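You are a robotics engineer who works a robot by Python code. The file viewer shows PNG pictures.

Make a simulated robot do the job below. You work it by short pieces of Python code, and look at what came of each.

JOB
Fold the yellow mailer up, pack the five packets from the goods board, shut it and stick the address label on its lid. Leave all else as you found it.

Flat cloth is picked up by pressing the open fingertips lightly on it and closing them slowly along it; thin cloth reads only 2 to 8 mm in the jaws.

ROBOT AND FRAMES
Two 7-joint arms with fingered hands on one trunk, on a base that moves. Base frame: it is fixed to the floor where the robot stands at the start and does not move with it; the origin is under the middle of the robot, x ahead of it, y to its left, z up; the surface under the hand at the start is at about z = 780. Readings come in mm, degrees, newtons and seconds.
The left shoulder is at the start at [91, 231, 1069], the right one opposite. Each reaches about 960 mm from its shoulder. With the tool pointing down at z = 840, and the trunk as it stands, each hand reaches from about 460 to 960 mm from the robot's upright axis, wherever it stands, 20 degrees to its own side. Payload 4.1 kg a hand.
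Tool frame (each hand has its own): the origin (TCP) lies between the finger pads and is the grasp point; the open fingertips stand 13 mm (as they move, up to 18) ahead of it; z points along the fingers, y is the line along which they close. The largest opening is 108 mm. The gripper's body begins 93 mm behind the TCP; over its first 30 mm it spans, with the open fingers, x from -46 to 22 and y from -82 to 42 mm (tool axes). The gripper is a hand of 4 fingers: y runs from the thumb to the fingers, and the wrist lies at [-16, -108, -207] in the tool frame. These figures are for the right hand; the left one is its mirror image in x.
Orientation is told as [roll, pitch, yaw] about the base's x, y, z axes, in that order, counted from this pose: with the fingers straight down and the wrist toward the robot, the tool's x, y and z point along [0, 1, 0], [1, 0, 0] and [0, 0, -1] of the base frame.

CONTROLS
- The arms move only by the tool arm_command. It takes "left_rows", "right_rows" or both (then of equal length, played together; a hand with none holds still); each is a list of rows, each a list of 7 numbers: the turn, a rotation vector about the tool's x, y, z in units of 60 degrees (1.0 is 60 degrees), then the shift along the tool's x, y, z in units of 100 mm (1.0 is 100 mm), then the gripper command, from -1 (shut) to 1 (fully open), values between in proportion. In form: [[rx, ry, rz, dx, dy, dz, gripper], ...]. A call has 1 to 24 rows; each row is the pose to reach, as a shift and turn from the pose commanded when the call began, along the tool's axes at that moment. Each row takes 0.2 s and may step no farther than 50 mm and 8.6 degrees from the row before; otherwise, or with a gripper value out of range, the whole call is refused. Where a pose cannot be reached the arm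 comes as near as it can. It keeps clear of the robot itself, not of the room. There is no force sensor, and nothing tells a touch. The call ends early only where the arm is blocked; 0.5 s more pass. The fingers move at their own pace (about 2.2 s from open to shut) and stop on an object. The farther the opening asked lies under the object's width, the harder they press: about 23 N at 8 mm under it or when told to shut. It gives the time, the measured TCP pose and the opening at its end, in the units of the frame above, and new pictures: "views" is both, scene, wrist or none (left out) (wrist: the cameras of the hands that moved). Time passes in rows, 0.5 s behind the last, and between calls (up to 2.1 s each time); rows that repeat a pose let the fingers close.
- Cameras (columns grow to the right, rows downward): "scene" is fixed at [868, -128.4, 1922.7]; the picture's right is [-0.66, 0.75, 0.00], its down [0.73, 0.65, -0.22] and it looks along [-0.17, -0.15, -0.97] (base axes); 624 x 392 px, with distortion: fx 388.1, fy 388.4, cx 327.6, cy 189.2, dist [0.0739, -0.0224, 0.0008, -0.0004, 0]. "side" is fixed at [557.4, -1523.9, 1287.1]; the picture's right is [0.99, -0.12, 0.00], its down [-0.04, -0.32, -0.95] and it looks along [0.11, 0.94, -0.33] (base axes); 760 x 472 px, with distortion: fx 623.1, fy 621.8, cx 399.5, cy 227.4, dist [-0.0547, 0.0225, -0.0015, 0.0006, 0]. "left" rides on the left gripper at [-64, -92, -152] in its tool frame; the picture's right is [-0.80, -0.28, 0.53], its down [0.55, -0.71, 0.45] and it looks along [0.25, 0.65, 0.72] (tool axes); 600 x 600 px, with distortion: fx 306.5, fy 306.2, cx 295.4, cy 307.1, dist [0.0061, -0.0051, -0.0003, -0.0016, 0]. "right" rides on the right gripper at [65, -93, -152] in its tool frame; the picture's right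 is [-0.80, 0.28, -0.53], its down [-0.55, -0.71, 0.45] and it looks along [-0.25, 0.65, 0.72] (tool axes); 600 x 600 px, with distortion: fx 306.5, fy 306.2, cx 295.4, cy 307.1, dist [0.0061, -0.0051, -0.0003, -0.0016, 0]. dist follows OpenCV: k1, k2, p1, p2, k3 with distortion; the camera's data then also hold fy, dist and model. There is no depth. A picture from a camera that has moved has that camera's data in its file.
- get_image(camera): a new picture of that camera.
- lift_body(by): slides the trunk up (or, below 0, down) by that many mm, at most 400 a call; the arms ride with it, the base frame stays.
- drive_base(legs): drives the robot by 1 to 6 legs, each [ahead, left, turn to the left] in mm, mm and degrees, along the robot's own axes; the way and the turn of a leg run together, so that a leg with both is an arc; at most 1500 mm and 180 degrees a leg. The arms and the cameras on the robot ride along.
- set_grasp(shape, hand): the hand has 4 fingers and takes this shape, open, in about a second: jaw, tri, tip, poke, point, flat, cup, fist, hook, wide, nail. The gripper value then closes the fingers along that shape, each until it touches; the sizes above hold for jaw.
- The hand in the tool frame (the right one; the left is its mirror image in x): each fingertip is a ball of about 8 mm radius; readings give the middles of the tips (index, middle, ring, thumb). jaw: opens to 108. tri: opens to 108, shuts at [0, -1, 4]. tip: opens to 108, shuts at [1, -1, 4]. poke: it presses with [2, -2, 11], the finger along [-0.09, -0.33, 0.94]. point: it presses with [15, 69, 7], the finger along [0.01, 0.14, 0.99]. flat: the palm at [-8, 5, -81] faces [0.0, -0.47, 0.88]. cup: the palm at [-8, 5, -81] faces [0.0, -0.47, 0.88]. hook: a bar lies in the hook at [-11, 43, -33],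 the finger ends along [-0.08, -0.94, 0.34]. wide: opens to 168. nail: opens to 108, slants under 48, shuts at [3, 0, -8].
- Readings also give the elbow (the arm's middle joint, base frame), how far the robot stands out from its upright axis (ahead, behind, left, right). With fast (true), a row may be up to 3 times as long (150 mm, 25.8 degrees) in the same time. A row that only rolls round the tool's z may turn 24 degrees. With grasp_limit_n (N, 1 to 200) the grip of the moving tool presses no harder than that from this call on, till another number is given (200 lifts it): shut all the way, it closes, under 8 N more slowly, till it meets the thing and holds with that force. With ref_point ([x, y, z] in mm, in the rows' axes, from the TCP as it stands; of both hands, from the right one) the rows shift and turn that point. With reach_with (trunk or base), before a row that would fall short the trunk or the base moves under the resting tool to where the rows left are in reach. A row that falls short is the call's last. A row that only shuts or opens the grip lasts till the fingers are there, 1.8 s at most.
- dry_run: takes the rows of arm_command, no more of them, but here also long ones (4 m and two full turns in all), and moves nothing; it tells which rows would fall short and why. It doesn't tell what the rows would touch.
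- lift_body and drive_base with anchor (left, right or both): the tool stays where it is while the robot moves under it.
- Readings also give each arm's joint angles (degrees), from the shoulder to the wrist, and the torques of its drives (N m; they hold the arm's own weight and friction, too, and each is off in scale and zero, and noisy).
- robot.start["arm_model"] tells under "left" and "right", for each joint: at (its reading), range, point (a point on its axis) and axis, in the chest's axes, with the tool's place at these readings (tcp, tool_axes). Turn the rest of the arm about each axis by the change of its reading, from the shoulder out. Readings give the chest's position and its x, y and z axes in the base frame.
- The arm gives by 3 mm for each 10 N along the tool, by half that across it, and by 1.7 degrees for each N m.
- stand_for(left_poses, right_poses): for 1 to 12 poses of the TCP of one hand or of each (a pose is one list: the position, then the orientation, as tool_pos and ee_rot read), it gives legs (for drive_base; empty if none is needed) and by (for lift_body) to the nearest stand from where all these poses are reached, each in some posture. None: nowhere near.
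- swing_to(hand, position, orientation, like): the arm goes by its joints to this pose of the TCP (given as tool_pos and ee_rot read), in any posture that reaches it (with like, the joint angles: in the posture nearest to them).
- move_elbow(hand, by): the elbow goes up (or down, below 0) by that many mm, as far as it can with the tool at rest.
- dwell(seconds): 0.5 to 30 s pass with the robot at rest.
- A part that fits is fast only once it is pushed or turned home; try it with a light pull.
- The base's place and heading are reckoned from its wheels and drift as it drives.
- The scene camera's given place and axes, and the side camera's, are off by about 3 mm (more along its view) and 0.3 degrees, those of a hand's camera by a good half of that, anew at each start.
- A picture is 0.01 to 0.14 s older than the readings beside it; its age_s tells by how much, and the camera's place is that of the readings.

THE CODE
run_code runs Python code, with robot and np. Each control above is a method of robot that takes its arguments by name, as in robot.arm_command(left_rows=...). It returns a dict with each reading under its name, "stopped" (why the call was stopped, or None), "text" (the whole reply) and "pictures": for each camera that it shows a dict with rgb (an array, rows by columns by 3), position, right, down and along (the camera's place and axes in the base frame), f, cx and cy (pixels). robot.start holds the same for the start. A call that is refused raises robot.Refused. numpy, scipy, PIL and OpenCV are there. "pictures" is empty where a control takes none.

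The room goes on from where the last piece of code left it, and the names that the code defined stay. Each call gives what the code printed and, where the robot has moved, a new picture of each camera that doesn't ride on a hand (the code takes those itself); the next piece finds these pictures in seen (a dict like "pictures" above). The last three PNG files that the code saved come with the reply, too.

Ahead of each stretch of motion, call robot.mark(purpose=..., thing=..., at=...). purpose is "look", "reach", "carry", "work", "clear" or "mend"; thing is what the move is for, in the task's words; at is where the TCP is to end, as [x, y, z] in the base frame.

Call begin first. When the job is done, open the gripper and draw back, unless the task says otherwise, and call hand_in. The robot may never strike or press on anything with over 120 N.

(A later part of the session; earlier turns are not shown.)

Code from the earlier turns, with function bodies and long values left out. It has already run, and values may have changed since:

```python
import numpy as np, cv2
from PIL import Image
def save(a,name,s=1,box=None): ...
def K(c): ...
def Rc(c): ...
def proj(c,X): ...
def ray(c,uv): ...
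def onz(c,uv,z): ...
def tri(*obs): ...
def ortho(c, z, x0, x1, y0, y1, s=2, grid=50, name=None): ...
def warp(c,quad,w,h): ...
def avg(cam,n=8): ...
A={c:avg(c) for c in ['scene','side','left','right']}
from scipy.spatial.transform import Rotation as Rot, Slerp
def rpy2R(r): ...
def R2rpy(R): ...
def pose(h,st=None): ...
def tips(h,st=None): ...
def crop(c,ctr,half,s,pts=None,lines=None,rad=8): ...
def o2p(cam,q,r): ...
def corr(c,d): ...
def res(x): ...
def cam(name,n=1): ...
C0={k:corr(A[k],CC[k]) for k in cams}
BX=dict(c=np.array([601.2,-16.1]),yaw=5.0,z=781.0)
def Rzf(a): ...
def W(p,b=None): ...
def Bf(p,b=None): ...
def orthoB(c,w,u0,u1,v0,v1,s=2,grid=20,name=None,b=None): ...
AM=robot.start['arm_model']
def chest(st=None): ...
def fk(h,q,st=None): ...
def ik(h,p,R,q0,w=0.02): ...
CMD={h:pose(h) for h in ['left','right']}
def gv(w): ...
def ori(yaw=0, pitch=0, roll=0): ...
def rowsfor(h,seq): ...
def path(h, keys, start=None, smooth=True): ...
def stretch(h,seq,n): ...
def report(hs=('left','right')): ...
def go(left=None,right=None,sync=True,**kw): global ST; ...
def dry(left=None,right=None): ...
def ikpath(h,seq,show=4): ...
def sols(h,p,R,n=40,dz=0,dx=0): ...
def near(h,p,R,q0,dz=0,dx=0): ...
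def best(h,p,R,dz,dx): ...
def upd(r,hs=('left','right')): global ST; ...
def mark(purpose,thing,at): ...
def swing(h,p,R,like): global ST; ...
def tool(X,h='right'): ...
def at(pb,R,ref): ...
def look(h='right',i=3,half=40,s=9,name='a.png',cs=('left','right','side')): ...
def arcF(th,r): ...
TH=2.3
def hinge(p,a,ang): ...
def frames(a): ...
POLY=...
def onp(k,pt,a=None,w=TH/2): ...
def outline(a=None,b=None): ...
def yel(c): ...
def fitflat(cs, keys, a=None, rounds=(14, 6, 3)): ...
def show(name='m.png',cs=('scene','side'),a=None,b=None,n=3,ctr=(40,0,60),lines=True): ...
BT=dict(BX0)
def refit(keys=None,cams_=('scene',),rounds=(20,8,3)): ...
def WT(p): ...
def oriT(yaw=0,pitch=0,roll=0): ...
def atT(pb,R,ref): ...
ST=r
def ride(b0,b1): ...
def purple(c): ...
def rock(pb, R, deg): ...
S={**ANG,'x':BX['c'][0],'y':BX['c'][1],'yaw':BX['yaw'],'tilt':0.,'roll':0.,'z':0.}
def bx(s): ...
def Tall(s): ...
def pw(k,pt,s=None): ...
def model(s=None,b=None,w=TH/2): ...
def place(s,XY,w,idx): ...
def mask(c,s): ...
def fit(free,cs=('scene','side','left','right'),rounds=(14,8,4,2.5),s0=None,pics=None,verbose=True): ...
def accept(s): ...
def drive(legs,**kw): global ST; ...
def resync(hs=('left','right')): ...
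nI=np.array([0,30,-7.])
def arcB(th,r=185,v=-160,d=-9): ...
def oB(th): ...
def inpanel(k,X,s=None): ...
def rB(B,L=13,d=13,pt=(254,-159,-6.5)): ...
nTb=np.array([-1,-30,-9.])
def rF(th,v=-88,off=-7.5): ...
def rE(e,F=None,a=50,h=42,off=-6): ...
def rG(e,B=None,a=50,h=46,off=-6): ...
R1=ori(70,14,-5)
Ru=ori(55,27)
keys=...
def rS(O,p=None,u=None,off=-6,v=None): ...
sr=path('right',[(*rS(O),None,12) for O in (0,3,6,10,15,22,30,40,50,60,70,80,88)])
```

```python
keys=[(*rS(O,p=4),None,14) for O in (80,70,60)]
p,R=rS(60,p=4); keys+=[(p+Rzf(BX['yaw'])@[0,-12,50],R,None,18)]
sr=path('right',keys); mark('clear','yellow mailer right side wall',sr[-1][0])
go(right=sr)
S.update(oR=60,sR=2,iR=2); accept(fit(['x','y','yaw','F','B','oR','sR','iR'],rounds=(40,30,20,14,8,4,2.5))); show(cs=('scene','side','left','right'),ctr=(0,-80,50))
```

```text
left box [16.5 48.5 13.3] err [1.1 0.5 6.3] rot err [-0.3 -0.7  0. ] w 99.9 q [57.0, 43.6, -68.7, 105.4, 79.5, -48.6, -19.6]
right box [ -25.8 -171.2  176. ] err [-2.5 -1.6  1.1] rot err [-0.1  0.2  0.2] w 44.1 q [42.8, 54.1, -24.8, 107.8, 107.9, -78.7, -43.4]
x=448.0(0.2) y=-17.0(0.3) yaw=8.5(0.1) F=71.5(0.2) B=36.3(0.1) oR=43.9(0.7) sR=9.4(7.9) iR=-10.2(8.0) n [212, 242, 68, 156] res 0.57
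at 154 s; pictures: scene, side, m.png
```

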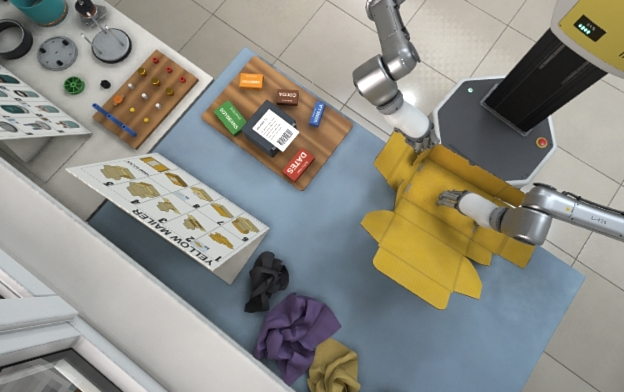

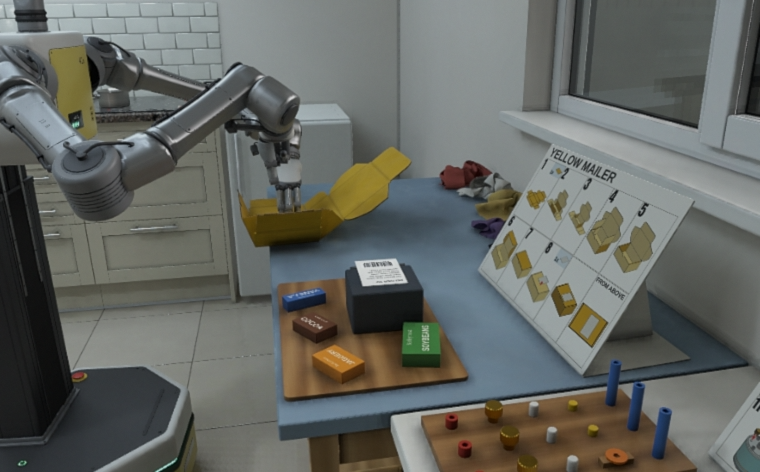

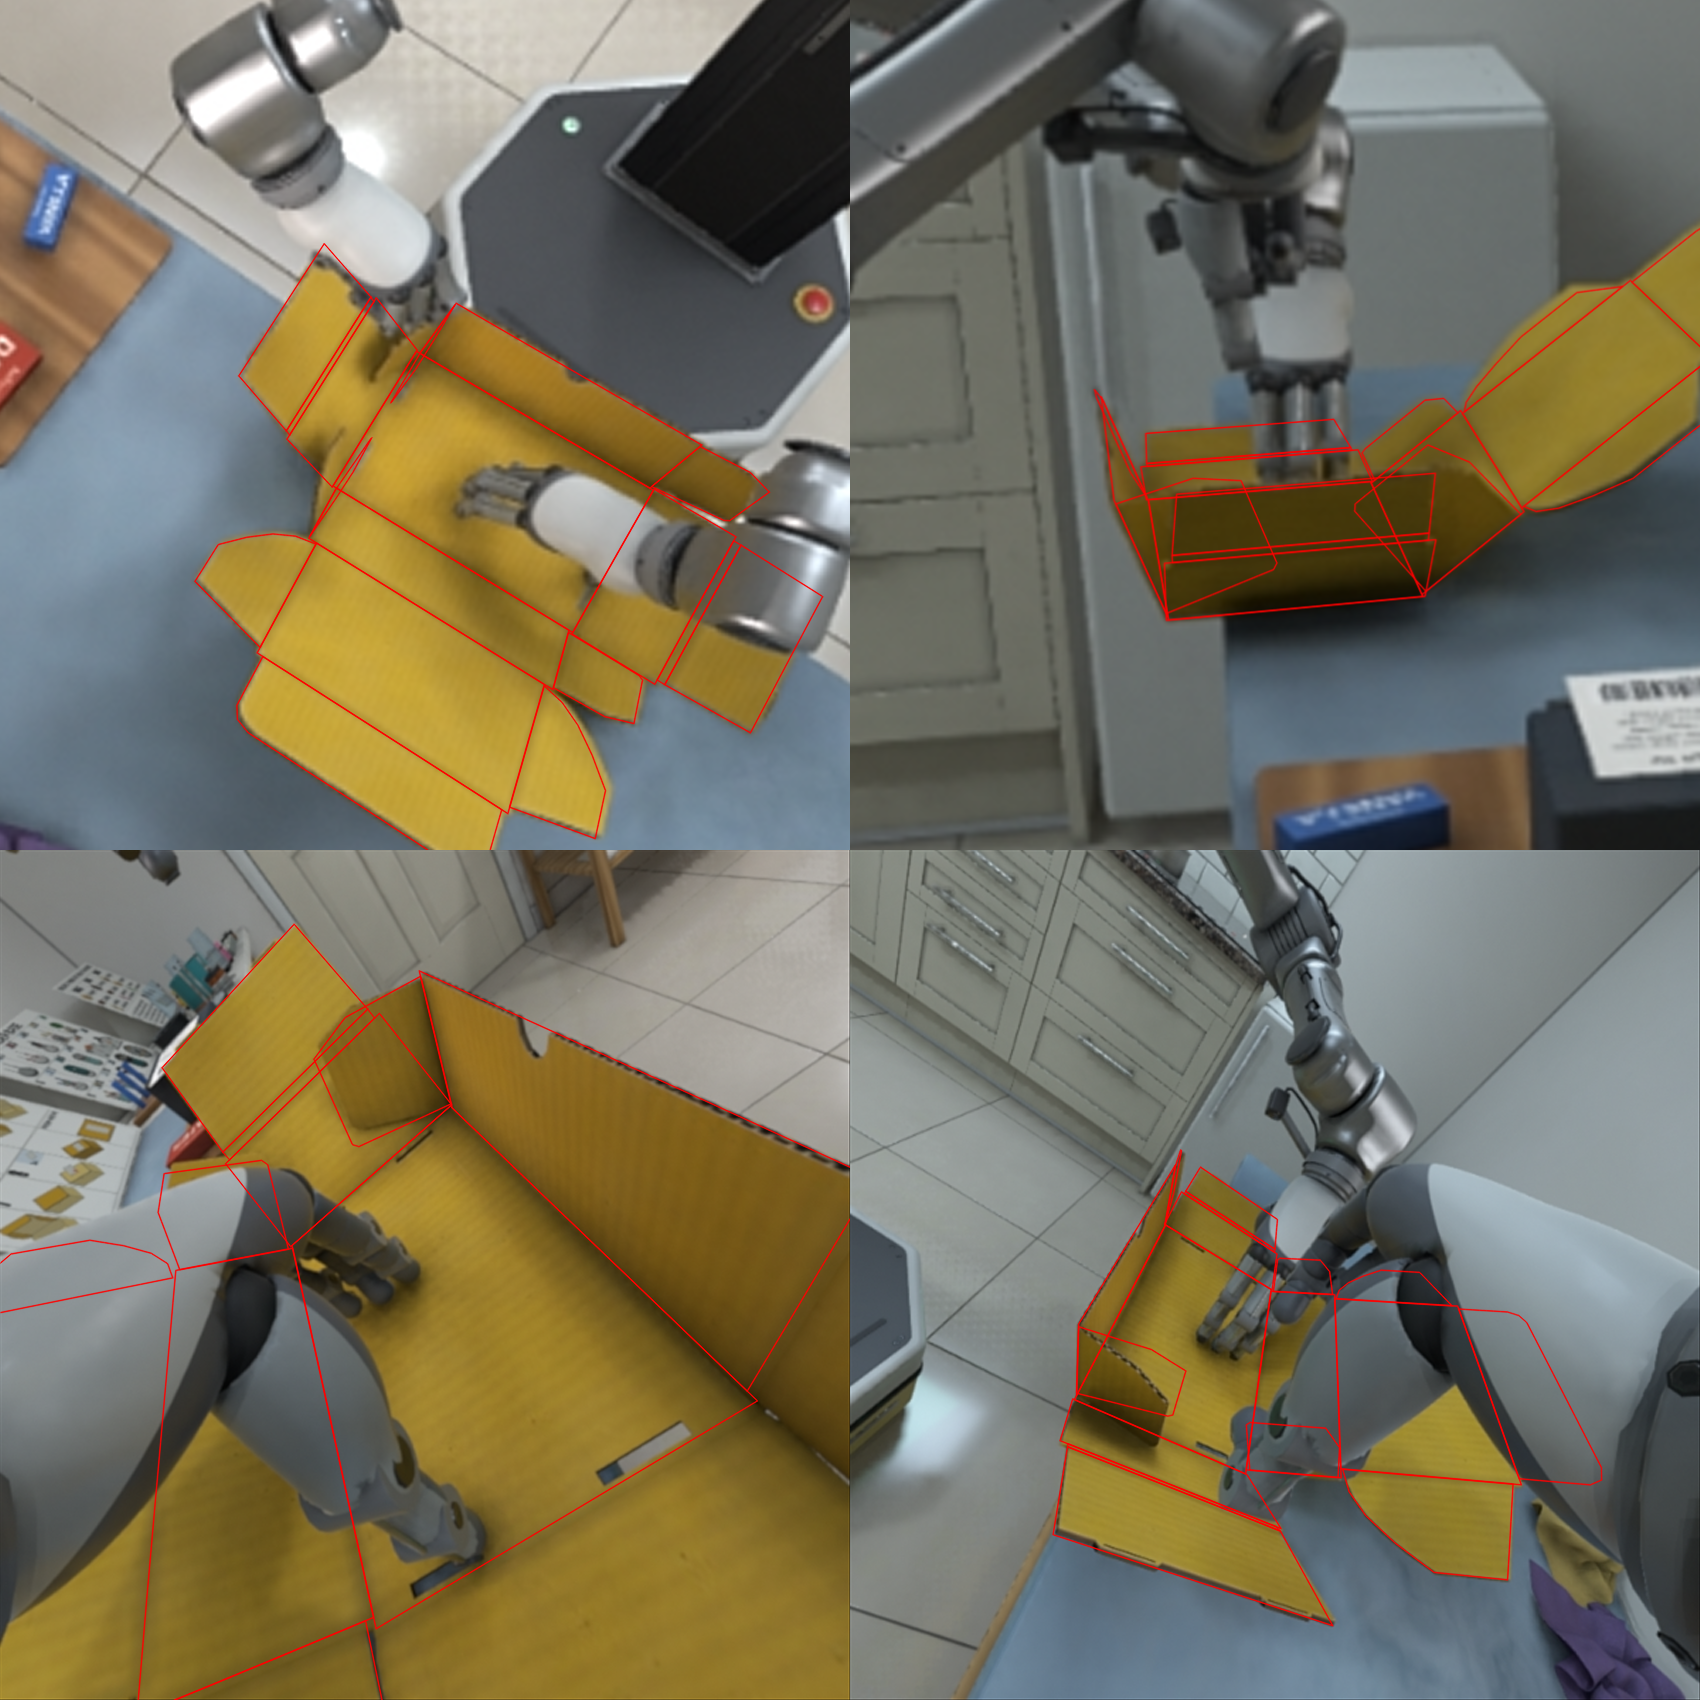

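```python
import inspect
print(S); print(BX)
report()
```

```text
{'F': np.float64(71.54786290477233), 'B': np.float64(36.325801519691645), 'L': np.float64(-0.6449719663389526), 'T': 0, 'eFR': 90, 'eFL': np.float64(-6.938350381474417), 'eBR': 90, 'eBL': 0.0, 'dR': np.float64(-2.1664101027535363), 'dL': np.float64(-3.9335698936842642), 'oR': np.float64(43.91961424615971), 'oL': 0, 'sR': np.float64(9.350139031316063), 'sL': 0.0, 'iR': np.float64(-10.197947388169796), 'iL': 0.0, 'x': np.float64(448.04424082709164), 'y': np.float64(-17.03624009738046), 'yaw': np.float64(8.508422814942612), 'tilt': 0, 'roll': 0.0, 'z': 0.0}
{'c': array([448.04, -17.04]), 'yaw': np.float64(8.508422814942612), 'z': 781.0}
left box [16.6 49.2 13.3] err [1.1 0.5 6.3] rot err [-0.3 -0.7  0. ] w 99.9 q [57.0, 43.6, -68.7, 105.4, 79.5, -48.6, -19.6]
right box [ -25.5 -170.5  176. ] err [-2.5 -1.6  1.1] rot err [-0.1  0.2  0.2] w 44.1 q [42.8, 54.1, -24.8, 107.8, 107.9, -78.7, -43.4]
at 154 s; pictures: none, as the robot has not moved
```

```python
S.update(sR=0,iR=0,eFR=68,eBR=68)
show(cs=('scene','side','left','right'),ctr=(20,0,40))
```

```text
at 156 s; pictures: m.png
```

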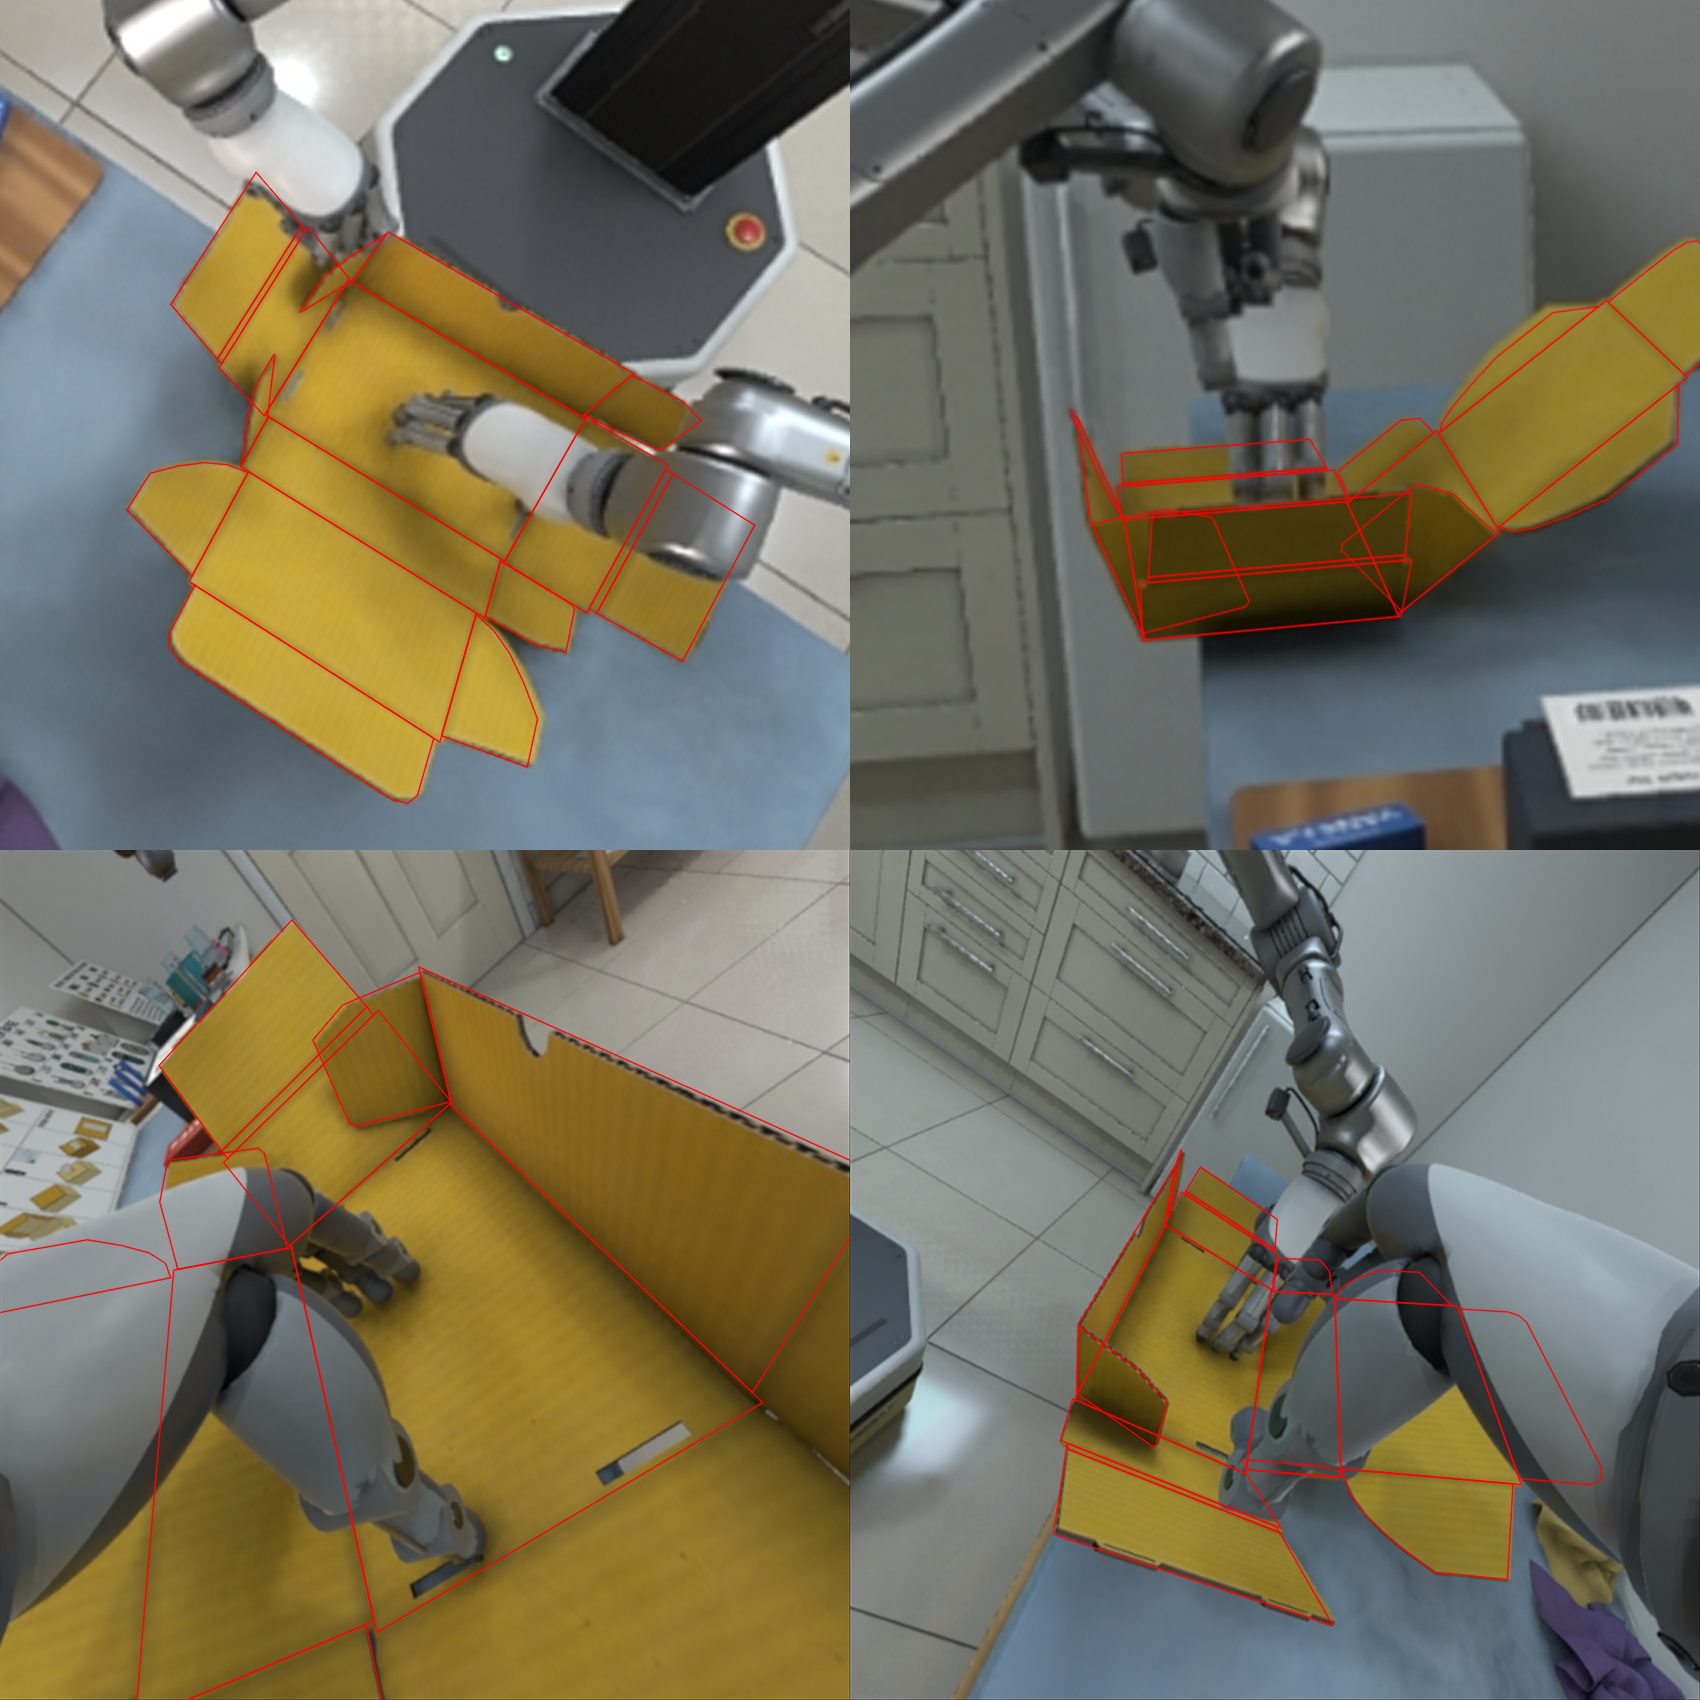

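```python
print(type(C0), C0.keys() if hasattr(C0,'keys') else None, type(A), A.keys() if hasattr(A,'keys') else None)
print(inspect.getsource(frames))
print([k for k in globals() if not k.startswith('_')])
st=robot.start
c=A['side']
p,R=pose('right',st)
print(p,st['right_fingertips'],st['left_fingertips'])
L=[]
for y in range(-100,101,20): L.append([p+R@np.array([0,y,z]) for z in (-140,20)])
for z in range(-140,21,20): L.append([p+R@np.array([0,y,z]) for y in (-100,100)])
im1=crop(c,proj(c,p+R@np.array([0,-20,-70])),(80,70),7)[0]
im2=crop(c,proj(c,p+R@np.array([0,-20,-70])),(80,70),7,tips('right',st),L)[0]
Image.fromarray(np.hstack([im1,im2])).save('a.png')
```

```text
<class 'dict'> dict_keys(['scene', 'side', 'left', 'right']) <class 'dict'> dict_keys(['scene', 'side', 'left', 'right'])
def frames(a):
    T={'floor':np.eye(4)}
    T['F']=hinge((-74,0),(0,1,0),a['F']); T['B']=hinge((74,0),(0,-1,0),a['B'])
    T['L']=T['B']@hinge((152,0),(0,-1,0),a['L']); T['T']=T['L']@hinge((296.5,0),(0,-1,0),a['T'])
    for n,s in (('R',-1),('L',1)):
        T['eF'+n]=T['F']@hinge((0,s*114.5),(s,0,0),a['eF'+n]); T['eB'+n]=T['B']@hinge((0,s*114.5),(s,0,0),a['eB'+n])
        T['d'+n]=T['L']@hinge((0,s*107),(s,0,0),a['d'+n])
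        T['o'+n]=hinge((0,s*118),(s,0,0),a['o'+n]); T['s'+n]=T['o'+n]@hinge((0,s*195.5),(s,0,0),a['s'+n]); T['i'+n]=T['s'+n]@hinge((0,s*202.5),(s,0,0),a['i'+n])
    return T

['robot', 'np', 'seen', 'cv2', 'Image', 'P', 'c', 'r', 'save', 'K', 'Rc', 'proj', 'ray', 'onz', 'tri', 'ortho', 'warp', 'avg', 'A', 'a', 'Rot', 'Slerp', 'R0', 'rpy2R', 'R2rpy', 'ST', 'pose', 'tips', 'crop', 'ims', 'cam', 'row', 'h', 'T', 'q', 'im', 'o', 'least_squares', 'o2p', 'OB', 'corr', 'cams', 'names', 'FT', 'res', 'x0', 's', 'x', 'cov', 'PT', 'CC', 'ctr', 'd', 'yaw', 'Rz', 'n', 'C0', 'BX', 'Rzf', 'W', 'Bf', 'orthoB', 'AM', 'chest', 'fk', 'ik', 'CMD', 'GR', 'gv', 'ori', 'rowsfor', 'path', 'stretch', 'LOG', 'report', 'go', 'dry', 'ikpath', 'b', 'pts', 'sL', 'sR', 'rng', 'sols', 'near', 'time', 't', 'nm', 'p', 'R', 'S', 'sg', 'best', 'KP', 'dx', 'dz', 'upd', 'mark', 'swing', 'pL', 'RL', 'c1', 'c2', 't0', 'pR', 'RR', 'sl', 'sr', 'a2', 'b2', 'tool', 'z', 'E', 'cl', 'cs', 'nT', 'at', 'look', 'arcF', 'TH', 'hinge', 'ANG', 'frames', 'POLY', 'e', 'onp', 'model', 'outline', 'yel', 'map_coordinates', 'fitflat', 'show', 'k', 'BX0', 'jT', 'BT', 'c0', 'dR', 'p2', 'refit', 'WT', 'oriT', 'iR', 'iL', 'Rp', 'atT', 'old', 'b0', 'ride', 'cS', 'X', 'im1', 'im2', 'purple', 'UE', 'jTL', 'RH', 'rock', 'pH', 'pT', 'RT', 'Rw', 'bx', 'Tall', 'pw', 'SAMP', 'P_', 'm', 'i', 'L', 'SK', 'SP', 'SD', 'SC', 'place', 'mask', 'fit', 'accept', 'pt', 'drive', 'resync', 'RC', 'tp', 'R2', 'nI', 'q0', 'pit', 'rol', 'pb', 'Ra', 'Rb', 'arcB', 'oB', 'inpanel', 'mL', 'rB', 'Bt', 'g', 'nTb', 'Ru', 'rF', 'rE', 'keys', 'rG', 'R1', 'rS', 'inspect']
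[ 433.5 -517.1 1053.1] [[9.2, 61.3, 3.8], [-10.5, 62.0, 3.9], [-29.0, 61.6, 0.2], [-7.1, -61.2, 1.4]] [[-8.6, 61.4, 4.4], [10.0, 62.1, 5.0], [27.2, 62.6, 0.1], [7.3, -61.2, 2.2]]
at 156 s; pictures: none, as the robot has not moved
```

View a.png

```text
The path a.png is not an absolute path, it should start with `/`. Maybe you meant /a.png?
```

```python
import os; print(os.getcwd())
c=C0['side']; p,R=pose('right',st)
print(proj(c,p), R.round(2), pose('left',st), proj(c,pose('left',st)[0]))
im1=crop(c,proj(c,p+R@np.array([0,-20,-70])),(80,70),6)[0]
im2=crop(c,proj(c,p+R@np.array([0,-20,-70])),(80,70),6,tips('right',st),L)[0]
Image.fromarray(np.hstack([im1,im2])).save('prof.png')
for k in POLY: print(k,np.array(POLY[k]).round(0).tolist())
```

```text
/workdir/runs/start0
[246.81 169.41] [[ 0.  1. -0.]
 [ 1. -0.  0.]
 [ 0. -0. -1.]] (array([ 562. ,  -12.8, 1017.9]), array([[ 0.,  1., -0.],
       [ 1., -0.,  0.],
       [ 0., -0., -1.]])) [324.3 133.5]
floor [[-74, -118], [74, -118], [74, 118], [-74, 118]]
F [[-74.0, -114.0], [-152.0, -114.0], [-152.0, 114.0], [-74.0, 114.0]]
B [[74.0, -114.0], [152.0, -114.0], [152.0, 114.0], [74.0, 114.0]]
L [[152.0, -107.0], [296.0, -107.0], [296.0, 107.0], [152.0, 107.0]]
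T [[296.0, -102.0], [352.0, -102.0], [363.0, -97.0], [368.0, -86.0], [368.0, 86.0], [363.0, 97.0], [352.0, 102.0], [296.0, 102.0]]
eBR [[77.0, -114.0], [77.0, -181.0], [80.0, -184.0], [134.0, -184.0], [146.0, -160.0], [150.0, -114.0]]
eFR [[-77.0, -114.0], [-77.0, -181.0], [-80.0, -184.0], [-134.0, -184.0], [-146.0, -160.0], [-150.0, -114.0]]
dR [[154.0, -107.0], [158.0, -125.0], [170.0, -142.0], [190.0, -159.0], [215.0, -176.0], [265.0, -176.0], [290.0, -107.0]]
oR [[-75.0, -118.0], [-75.0, -196.0], [75.0, -196.0], [75.0, -118.0]]
sR [[-71.0, -196.0], [-71.0, -202.0], [71.0, -202.0], [71.0, -196.0]]
iR [[-71.0, -202.0], [-68.0, -279.0], [68.0, -279.0], [71.0, -202.0]]
eBL [[77.0, 114.0], [77.0, 181.0], [80.0, 184.0], [134.0, 184.0], [146.0, 160.0], [150.0, 114.0]]
eFL [[-77.0, 114.0], [-77.0, 181.0], [-80.0, 184.0], [-134.0, 184.0], [-146.0, 160.0], [-150.0, 114.0]]
dL [[154.0, 107.0], [158.0, 125.0], [170.0, 142.0], [190.0, 159.0], [215.0, 176.0], [265.0, 176.0], [290.0, 107.0]]
oL [[-75.0, 118.0], [-75.0, 196.0], [75.0, 196.0], [75.0, 118.0]]
sL [[-71.0, 196.0], [-71.0, 202.0], [71.0, 202.0], [71.0, 196.0]]
iL [[-71.0, 202.0], [-68.0, 279.0], [68.0, 279.0], [71.0, 202.0]]
at 156 s; pictures: prof.png
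```

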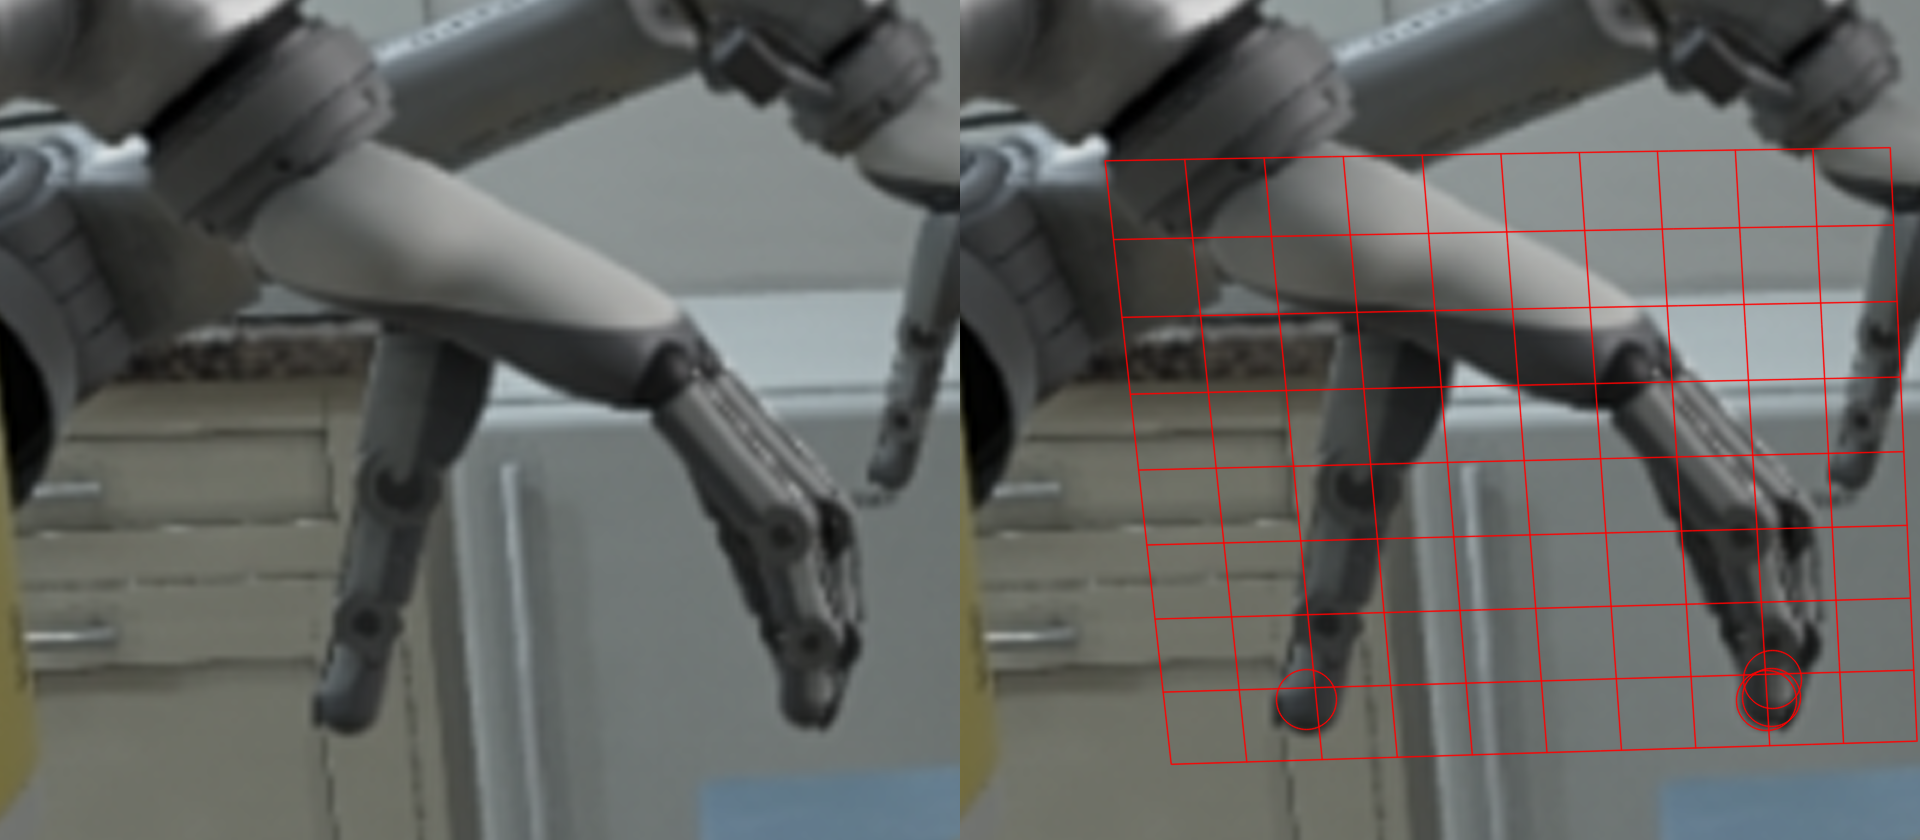

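```python
print(np.array(AM['left']['range']).tolist()); print(np.array(AM['right']['range']).tolist())
def Rv(a): return Rzf(BX['yaw'])@Rot.from_euler('y',a,degrees=True).as_matrix()@Rzf(-BX['yaw'])
wM=np.array([10,96,-16.])
def wideL(B,h=48,v=102,roll=-68,yaw=0,off=-9.5,lag=0):
    R=Rv(90-B-lag)@ori(yaw,0,roll)
    return pw('B',(74+h,v,off),{**S,'B':B})-R@wM,R
q=np.array(ST['left_joint angles'],float)
for roll in (-45,-60,-70):
  print('roll',roll)
  for q0 in (q,[60,20,-20,110,0,-30,0]):
    qq=np.array(q0,float)
    for B in (90,70,50,36):
        p,R=wideL(B,roll=roll); qq,e=ik('left',p,R,qq); print(B,Bf(p).round(0),qq.round(0),'%.1f'%e,'elbow',Bf(fk('left',qq)[2][3]).round(0),'wr',Bf(fk('left',qq)[2][5]).round(0))
qq=np.array(ST['right_joint angles'],float)
for pb,o in [((0,-230,60),(90,29)),((0,-150,100),(90,29)),((0,-95,75),(90,29)),((0,-95,75),(90,45)),((0,-115,42),(90,0)),((0,-115,42),(90,-10))]:
    qq,e=ik('right',W(pb),ori(*o),qq); print(pb,o,qq.round(0),'%.1f'%e,'elbow',Bf(fk('right',qq)[2][3]).round(0),'wr',Bf(fk('right',qq)[2][5]).round(0))
```

```text
[[-66.0, 170.0], [-23.0, 147.0], [-147.0, 147.0], [2.0, 144.0], [-164.0, 164.0], [-115.0, 115.0], [-172.0, 172.0]]
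[[-66.0, 170.0], [-23.0, 147.0], [-147.0, 147.0], [2.0, 144.0], [-164.0, 164.0], [-115.0, 115.0], [-172.0, 172.0]]
roll -45
90 [-11.  84.  45.] [  5.  10. -23. 125.  17. -69.  57.] 0.0 elbow [-388.  375.   20.] wr [-119.  242.  180.]
70 [ 9. 84. 71.] [ 18.  11. -16. 120.  32. -91.  67.] 0.0 elbow [-303.  362.   45.] wr [-47. 241. 235.]
50 [37. 84. 90.] [  30.   12.  -10.  108.   48. -104.   77.] 0.0 elbow [-230.  351.   84.] wr [ 41. 241. 262.]
36 [59. 84. 96.] [  37.   17.  -11.   95.   62. -106.   84.] 0.0 elbow [-184.  365.  124.] wr [105. 241. 263.]
90 [-11.  84.  45.] [  4.  -2. -14. 124.  16. -75.  43.] 0.0 elbow [-410.  302.   15.] wr [-119.  242.  180.]
70 [ 9. 84. 71.] [ 18.  -1.  -7. 119.  25. -98.  56.] 0.0 elbow [-320.  289.   38.] wr [-47. 242. 235.]
50 [37. 84. 90.] [  30.    8.   -6.  107.   43. -107.   73.] 0.0 elbow [-237.  323.   79.] wr [ 41. 241. 262.]
36 [59. 84. 96.] [  37.   16.   -9.   95.   60. -107.   83.] 0.0 elbow [-186.  356.  121.] wr [105. 241. 263.]
roll -60
90 [-11.  83.  50.] [  1.   8. -16. 123.  30. -57.  52.] 0.0 elbow [-421.  371.   15.] wr [-119.  271.  139.]
70 [10. 83. 76.] [ 12.  10. -12. 121.  37. -78.  69.] 0.0 elbow [-342.  368.   31.] wr [-61. 271. 197.]
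50 [40. 83. 93.] [ 23.  11.  -7. 112.  49. -93.  82.] 0.0 elbow [-269.  360.   61.] wr [ 15. 271. 231.]
36 [63. 83. 99.] [  30.   12.   -4.  101.   57. -101.   89.] 0.0 elbow [-225.  350.   88.] wr [ 72. 271. 239.]
90 [-11.  83.  50.] [  0.   5. -14. 123.  30. -60.  48.] 0.0 elbow [-427.  347.   12.] wr [-119.  271.  139.]
70 [10. 83. 76.] [ 12.   6.  -9. 121.  36. -81.  66.] 0.0 elbow [-348.  344.   27.] wr [-61. 271. 197.]
50 [40. 83. 93.] [ 23.   8.  -4. 111.  46. -97.  79.] 0.0 elbow [-273.  336.   57.] wr [ 15. 271. 231.]
36 [63. 83. 99.] [  31.    9.   -1.  101.   54. -103.   87.] 0.0 elbow [-228.  333.   85.] wr [ 72. 271. 239.]
roll -70
90 [-11.  84.  53.] [ -1.   9. -15. 121.  40. -49.  49.] 0.0 elbow [-434.  379.   15.] wr [-119.  284.  109.]
70 [12. 84. 79.] [  8.  10. -11. 121.  41. -69.  71.] 0.0 elbow [-368.  375.   24.] wr [-71. 284. 168.]
50 [42. 84. 96.] [ 19.  12.  -7. 114.  50. -84.  86.] 0.0 elbow [-296.  372.   49.] wr [ -5. 284. 208.]
36 [ 66.  84. 101.] [ 26.  13.  -4. 105.  57. -92.  95.] 0.0 elbow [-251.  366.   72.] wr [ 47. 284. 221.]
90 [-11.  84.  53.] [ -2.   8. -14. 121.  41. -50.  49.] 0.0 elbow [-435.  375.   14.] wr [-119.  284.  109.]
70 [12. 84. 79.] [  8.   9. -10. 121.  41. -69.  70.] 0.0 elbow [-369.  370.   24.] wr [-71. 284. 168.]
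50 [42. 84. 96.] [ 19.  11.  -7. 114.  49. -85.  86.] 0.0 elbow [-296.  367.   48.] wr [ -5. 284. 208.]
36 [ 66.  84. 101.] [ 26.  12.  -4. 105.  56. -93.  94.] 0.0 elbow [-252.  361.   71.] wr [ 47. 284. 221.]
(0, -230, 60) (90, 29) [ 37.  44. -19.  76. 116. -90. -77.] 0.0 elbow [-327. -408.  199.] wr [  16. -425.  189.]
(0, -150, 100) (90, 29) [ 37.  42. -21.  89. 114. -82. -65.] 0.0 elbow [-321. -399.  193.] wr [  16. -345.  229.]
(0, -95, 75) (90, 29) [ 37.  38. -25.  92. 109. -77. -63.] 0.0 elbow [-315. -375.  173.] wr [  16. -290.  204.]
(0, -95, 75) (90, 45) [ 33.  33. -17.  82. 120. -81. -73.] 0.0 elbow [-325. -354.  145.] wr [  16. -318.  145.]
(0, -115, 42) (90, 0) [ 41.  37. -34. 100.  84. -84. -47.] 0.0 elbow [-291. -366.  187.] wr [  16. -223.  249.]
(0, -115, 42) (90, -10) [ 44.  36. -39. 102.  77. -88. -41.] 0.0 elbow [-274. -358.  198.] wr [  16. -186.  265.]
at 156 s; pictures: none, as the robot has not moved
```

```python
JT={'right':np.array([[9.2,61.3,3.8],[-10.5,62,3.9],[-29,61.6,.2],[-7.1,-61.2,1.4]])}; JT['left']=JT['right']*[-1,1,1]
JS=np.array([[9,8,4],[-10,8,4],[-28,8,0],[1,-9,3.]])
def jaw(h,w): 
    t=JS+(JT['right']-JS)*w/108; return t*([1,1,1] if h=='right' else [-1,1,1])
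def chains(h,tp):
    sx=1 if h=='right' else -1; tp=np.asarray(tp,float); out=[]
    def bend(base,mid,tip0,tip):
        a=np.array(tip0,float)-base; b=tip[1:]-base; z=complex(*b)/complex(*a)
        return [base]+[base+np.array([(complex(*(np.array(m)-base))*z).real,(complex(*(np.array(m)-base))*z).imag]) for m in mid]+[tip[1:]]
    for i,kx in enumerate((12,-10,-31)):
        c=bend(np.array([28,-84.]),[(61,-42),(67,-14)],(62,4),tp[i]); xs=np.linspace(sx*kx,tp[i][0],4)
        out.append((np.c_[xs,np.array(c)],[10,9,8,8]))
    c=bend(np.array([-28,-95.]),[(-43,-52),(-56,-17)],(-61,2),tp[3]); out.append((np.c_[np.linspace(sx*5,tp[3][0],4),np.array(c)],[15,10.5,8.5,8]))
    for x in (12,-12,-38): out.append((np.array([[sx*x,20,-92],[sx*x,-20,-107],[sx*x,-65,-130]]),[12,15,18]))
    out.append((np.array([[sx*65,-93,-152],[sx*40,-100,-175],[sx*-16,-108,-207]]),[20,15,45]))
    return out
NM=['index','middle','ring','thumb','palm','palm','palm','cam']
def balls(h,tp):
    P=[];Rr=[];N=[]
    for nm,(c,r) in zip(NM,chains(h,tp)):
        for i in range(len(c)-1):
            for t in np.linspace(0,1,7): P.append(c[i]+(c[i+1]-c[i])*t); Rr.append(r[i]+(r[i+1]-r[i])*t); N.append('%s%.1f'%(nm,i+t))
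    return np.array(P),np.array(Rr),N
def pdist(k,X,T):
    Y=(X-T[k][:3,3])@T[k][:3,:3]; Pg=np.array(POLY[k],float); q=Y[:,:2]; d=np.full(len(q),1e9); ins=np.zeros(len(q),bool)
    for a,b in zip(Pg,np.roll(Pg,-1,0)):
        t=np.clip((q-a)@(b-a)/((b-a)@(b-a)),0,1); d=np.minimum(d,np.linalg.norm(q-a-t[:,None]*(b-a),axis=1))
        ins^=((a[1]>q[:,1])!=(b[1]>q[:,1]))&(q[:,0]<(b[0]-a[0])*(q[:,1]-a[1])/(b[1]-a[1]+1e-9)+a[0])
    d[ins]=0; n=np.abs(Y[:,2]-TH/2)-TH/2
    return np.where(d>0,np.hypot(d,np.maximum(n,0)),n)
def clear(h,p,R,tp,s=None,lim=8):
    P,Rr,N=balls(h,tp); X=P@R.T+p; T=Tall({**S,**(s or {})}); o=[]
    for k in POLY:
        d=pdist(k,X,T)-Rr; i=d.argmin()
        if d[i]<lim: o.append('%s:%s %.0f'%(k,N[i],d[i]))
    d=X[:,2]-Rr-781; d[Bf(X,BT)[:,0]<-186-Rr]=99; i=d.argmin()
    if d[i]<lim: o.append('table:%s %.0f'%(N[i],d[i]))
    return o
def handgap(a,b):
    Pa,Ra,Na=balls('left',a[2]); Pb,Rb,Nb=balls('right',b[2]); D=np.linalg.norm((Pa@a[1].T+a[0])[:,None]-(Pb@b[1].T+b[0])[None],axis=2)-Ra[:,None]-Rb[None]
    return D.min()
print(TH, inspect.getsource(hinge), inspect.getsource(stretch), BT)
RH=ori(25,-8)
for u in (-56,-60,-64): print(u,[(F,clear('right',W((u,-25,23.6)),RH,JT['right'],{'F':F},4)) for F in (86,90)])
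sr=path('right',[(W((-55,-110,150)),ori(55,2),1,32),(W((-74,-35,115)),RH,1,30),(W((-72,-25,75)),RH,1,25),(W((-61,-25,32)),RH,1,18),(W((-60,-25,17.5)),RH,1,8)],start=(*CMD['right'],1.0))
def earL(e,F=86,a=47,h=56):
    R=ori(np.interp(e,[0,125],[-65,-45]),np.interp(e,[0,125],[8,5]),np.interp(e,[0,125],[-5,-25])); s={**S,'F':F,'eFL':e}
    p=pw('eFL',(-74-h,114.5+a,-30),s)-R@JT['left'][1]; T=Tall(s); P,Rr,N=balls('left',JT['left']); n=T['eFL'][:3,2]
    for i in range(12): p=p+n*((pdist('eFL',P@R.T+p,T)-Rr).min())
    return p,R
for e in (-7,20,50,80,105,125):
    p,R=earL(e); print(e,Bf(p).round(0),clear('left',p,R,JT['left'],{'F':86,'eFL':e}))
p0,R0_=earL(-7)
sl=path('left',[(W((15,55,45)),None,1,20),(W((-40,150,118)),ori(-78,5,-2),1,38),(p0+W((-22,0,50))-W((0,0,0)),R0_,1,38),(p0+W((-16,0,2))-W((0,0,0)),R0_,1,22)])
n=max(len(sl),len(sr)); print(len(sl),len(sr))
for i,(a,b) in enumerate(zip(stretch('left',sl,n),stretch('right',sr,n))):
    print(i,Bf(a[0]).round(0),clear('left',a[0],a[1],JT['left']),Bf(b[0]).round(0),clear('right',b[0],b[1],JT['right']),'gap %.0f'%handgap((a[0],a[1],JT['left']),(b[0],b[1],JT['right'])))
ikpath('left',sl,3); ikpath('right',sr,3);
```

```text
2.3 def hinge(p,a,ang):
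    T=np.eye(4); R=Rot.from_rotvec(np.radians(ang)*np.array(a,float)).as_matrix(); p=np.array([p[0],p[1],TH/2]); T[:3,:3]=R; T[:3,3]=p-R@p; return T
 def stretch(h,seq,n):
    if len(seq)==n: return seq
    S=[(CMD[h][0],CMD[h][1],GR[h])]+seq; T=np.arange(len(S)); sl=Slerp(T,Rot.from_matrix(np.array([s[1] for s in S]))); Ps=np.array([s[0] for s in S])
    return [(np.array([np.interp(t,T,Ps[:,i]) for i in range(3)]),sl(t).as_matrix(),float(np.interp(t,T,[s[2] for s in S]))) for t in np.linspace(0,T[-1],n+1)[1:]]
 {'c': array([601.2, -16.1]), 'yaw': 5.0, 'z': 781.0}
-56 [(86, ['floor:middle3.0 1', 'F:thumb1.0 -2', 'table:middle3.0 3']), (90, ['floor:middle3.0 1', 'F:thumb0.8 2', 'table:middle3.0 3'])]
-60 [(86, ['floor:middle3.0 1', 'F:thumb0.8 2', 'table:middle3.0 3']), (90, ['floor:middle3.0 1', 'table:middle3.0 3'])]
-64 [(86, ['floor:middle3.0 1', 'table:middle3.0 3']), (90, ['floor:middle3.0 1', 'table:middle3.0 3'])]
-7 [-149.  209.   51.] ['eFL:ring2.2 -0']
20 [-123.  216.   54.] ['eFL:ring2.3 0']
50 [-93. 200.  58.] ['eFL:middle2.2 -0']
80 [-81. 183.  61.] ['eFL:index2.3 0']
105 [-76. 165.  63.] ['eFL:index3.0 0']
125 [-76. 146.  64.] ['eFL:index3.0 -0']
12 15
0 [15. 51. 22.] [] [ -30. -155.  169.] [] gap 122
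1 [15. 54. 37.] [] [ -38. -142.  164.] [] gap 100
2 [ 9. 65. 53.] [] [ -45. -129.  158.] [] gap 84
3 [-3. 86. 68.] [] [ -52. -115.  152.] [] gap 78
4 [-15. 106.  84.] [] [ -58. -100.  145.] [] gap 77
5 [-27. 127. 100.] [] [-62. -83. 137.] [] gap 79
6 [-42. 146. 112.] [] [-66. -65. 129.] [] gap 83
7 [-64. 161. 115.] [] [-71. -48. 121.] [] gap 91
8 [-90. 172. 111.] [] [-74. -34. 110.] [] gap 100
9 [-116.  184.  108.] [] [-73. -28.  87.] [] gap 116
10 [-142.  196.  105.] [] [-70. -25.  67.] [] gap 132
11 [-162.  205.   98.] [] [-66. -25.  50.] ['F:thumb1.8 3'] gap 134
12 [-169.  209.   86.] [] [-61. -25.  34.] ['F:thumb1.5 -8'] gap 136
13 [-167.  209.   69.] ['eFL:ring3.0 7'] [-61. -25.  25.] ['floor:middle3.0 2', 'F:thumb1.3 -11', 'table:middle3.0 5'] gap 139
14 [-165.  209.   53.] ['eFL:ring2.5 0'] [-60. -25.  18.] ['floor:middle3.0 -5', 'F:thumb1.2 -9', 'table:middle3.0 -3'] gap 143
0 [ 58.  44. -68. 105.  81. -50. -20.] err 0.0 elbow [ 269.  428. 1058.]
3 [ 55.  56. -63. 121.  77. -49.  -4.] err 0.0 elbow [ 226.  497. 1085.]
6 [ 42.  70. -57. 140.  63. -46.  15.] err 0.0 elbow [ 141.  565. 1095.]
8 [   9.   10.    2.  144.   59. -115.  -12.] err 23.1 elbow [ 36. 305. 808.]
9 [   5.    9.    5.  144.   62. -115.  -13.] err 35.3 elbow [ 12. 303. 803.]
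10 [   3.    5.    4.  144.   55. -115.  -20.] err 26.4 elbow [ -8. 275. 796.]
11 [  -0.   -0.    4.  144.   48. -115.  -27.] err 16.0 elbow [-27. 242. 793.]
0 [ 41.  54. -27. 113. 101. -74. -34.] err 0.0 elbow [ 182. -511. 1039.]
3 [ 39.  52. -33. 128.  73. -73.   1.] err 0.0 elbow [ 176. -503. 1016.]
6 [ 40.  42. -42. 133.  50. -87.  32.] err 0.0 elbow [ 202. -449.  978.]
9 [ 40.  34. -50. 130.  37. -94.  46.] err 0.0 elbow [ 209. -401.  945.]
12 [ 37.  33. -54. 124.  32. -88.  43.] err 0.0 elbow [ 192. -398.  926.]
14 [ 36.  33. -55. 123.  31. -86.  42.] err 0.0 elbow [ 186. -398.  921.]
at 156 s; pictures: none, as the robot has not moved
```

```python
def earL(e,F=86,a=46,h=48,gap=0):
    R=ori(np.interp(e,[0,125],[-12,0]),0,np.interp(e,[0,125],[-55,-66])); s={**S,'F':F,'eFL':e}; w=np.interp(e,[0,125],[108,70]); tp=jaw('left',w)
    p=pw('eFL',(-74-h,114.5+a,-30),s)-R@tp[3]; T=Tall(s); P,Rr,N=balls('left',tp); m=np.array(['thumb' in x for x in N]); n=T['eFL'][:3,2]
    for i in range(12): p=p+n*((pdist('eFL',P[m]@R.T+p,T)-Rr[m]).min()-gap)
    return p,R,w
for e in (-7,20,50,80,105,125):
    p,R,w=earL(e); print(e,Bf(p).round(0),Bf(p+R@jaw('left',w)[3]).round(0),clear('left',p,R,jaw('left',w),{'F':86,'eFL':e}))
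p0,R0_,_=earL(-7,gap=16)
def dB(*a): return W(a)-W((0,0,0))
sl=path('left',[(W((17,55,45)),None,1,16),(W((10,110,110)),ori(-55,0,-25),1,30),(p0+dB(8,5,62),ori(-22,0,-48),1,30),(p0+dB(0,0,30),R0_,1,25),(p0,R0_,1,18)])
sr=path('right',[(W((-55,-110,150)),ori(55,2),1,32),(W((-74,-35,115)),RH,1,30),(W((-72,-25,75)),RH,1,25),(W((-60,-25,32)),RH,1,18),(W((-59,-25,17)),RH,1,8)],start=(*CMD['right'],1.0))
n=max(len(sl),len(sr)); print(len(sl),len(sr))
for i,(a,b) in enumerate(zip(stretch('left',sl,n),stretch('right',sr,n))):
    print(i,Bf(a[0]).round(0),clear('left',a[0],a[1],JT['left']),Bf(b[0]).round(0),clear('right',b[0],b[1],JT['right']),'gap %.0f'%handgap((a[0],a[1],JT['left']),(b[0],b[1],JT['right'])))
ikpath('left',sl,2); dry(left=sl,right=sr)
```

```text
-7 [-50. 141.  53.] [-109.  157.   47.] ['eFL:thumb1.7 0']
20 [-18. 150.  56.] [-75. 163.  49.] ['eFL:thumb1.8 -0']
50 [  5. 143.  57.] [-48. 151.  51.] ['eFL:thumb3.0 0']
80 [ 15. 127.  58.] [-34. 131.  52.] ['eFL:thumb3.0 0']
105 [ 15. 110.  57.] [-31. 111.  52.] ['eFL:thumb3.0 0']
125 [ 8. 96. 57.] [-35.  96.  52.] ['eFL:thumb3.0 0']
18 15
0 [16. 51. 22.] [] [ -29. -158.  170.] [] gap 124
1 [17. 54. 37.] [] [ -35. -146.  165.] [] gap 105
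2 [17. 59. 50.] [] [ -41. -135.  161.] [] gap 90
3 [15. 67. 60.] [] [ -47. -124.  156.] [] gap 82
4 [14. 76. 70.] [] [ -53. -112.  151.] [] gap 78
5 [13. 85. 80.] [] [-58. -99. 145.] [] gap 76
6 [12. 93. 90.] [] [-61. -85. 138.] [] gap 74
7 [ 11. 102. 100.] [] [-65. -70. 132.] [] gap 73
8 [ 10. 110. 110.] [] [-69. -56. 125.] [] gap 72
9 [ -3. 116. 111.] [] [-72. -43. 117.] [] gap 65
10 [-17. 122. 111.] [] [-73. -32. 105.] [] gap 62
11 [-30. 128. 112.] [] [-73. -28.  85.] [] gap 63
12 [-43. 134. 113.] [] [-70. -25.  69.] [] gap 69
13 [-56. 140. 114.] [] [-66. -25.  55.] ['F:thumb2.0 6'] gap 81
14 [-65. 142. 105.] [] [-62. -25.  41.] ['F:thumb1.7 -4'] gap 89
15 [-70. 139.  86.] [] [-60. -25.  30.] ['floor:middle3.0 7', 'F:thumb1.5 -9'] gap 91
16 [-71. 139.  69.] [] [-59. -25.  23.] ['floor:middle3.0 1', 'F:thumb1.3 -11', 'table:middle3.0 3'] gap 90
17 [-71. 139.  52.] ['eFL:thumb1.7 6'] [-59. -25.  17.] ['floor:middle3.0 -6', 'F:thumb1.3 -10', 'table:middle3.0 -3'] gap 89
0 [ 58.  44. -68. 105.  81. -50. -20.] err 0.0 elbow [ 269.  427. 1056.]
2 [ 59.  46. -67. 107.  83. -51. -16.] err 0.0 elbow [ 267.  438. 1070.]
4 [ 57.  50. -64. 110.  84. -50.  -3.] err 0.0 elbow [ 253.  461. 1076.]
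6 [ 56.  54. -61. 113.  85. -49.  10.] err 0.0 elbow [ 237.  483. 1082.]
8 [ 54.  58. -59. 116.  84. -47.  24.] err 0.0 elbow [ 219.  505. 1089.]
10 [ 44.  62. -55. 123.  74. -41.  41.] err 0.0 elbow [ 175.  535. 1069.]
12 [ 32.  63. -49. 130.  61. -37.  59.] err 0.0 elbow [ 121.  554. 1035.]
14 [ 17.  59. -41. 135.  45. -37.  74.] err 0.0 elbow [ 58. 552. 981.]
16 [  7.  51. -38. 132.  34. -35.  78.] err 0.0 elbow [  9. 524. 924.]
17 [  6.  50. -39. 130.  33. -34.  76.] err 0.0 elbow [  5. 520. 919.]
every row is in reach
left fingertips at the last pose, as now bent (base frame): [[419.0, 99.0, 838.0], [420.0, 110.0, 821.0], [420.0, 122.0, 808.0], [300.0, 117.0, 825.0]]
right fingertips at the last pose, as now bent (base frame): [[417.0, -35.0, 802.0], [399.0, -58.0, 849.0], [407.0, -74.0, 859.0], [369.0, -68.0, 812.0]]
at 158 s; pictures: scene, side
```

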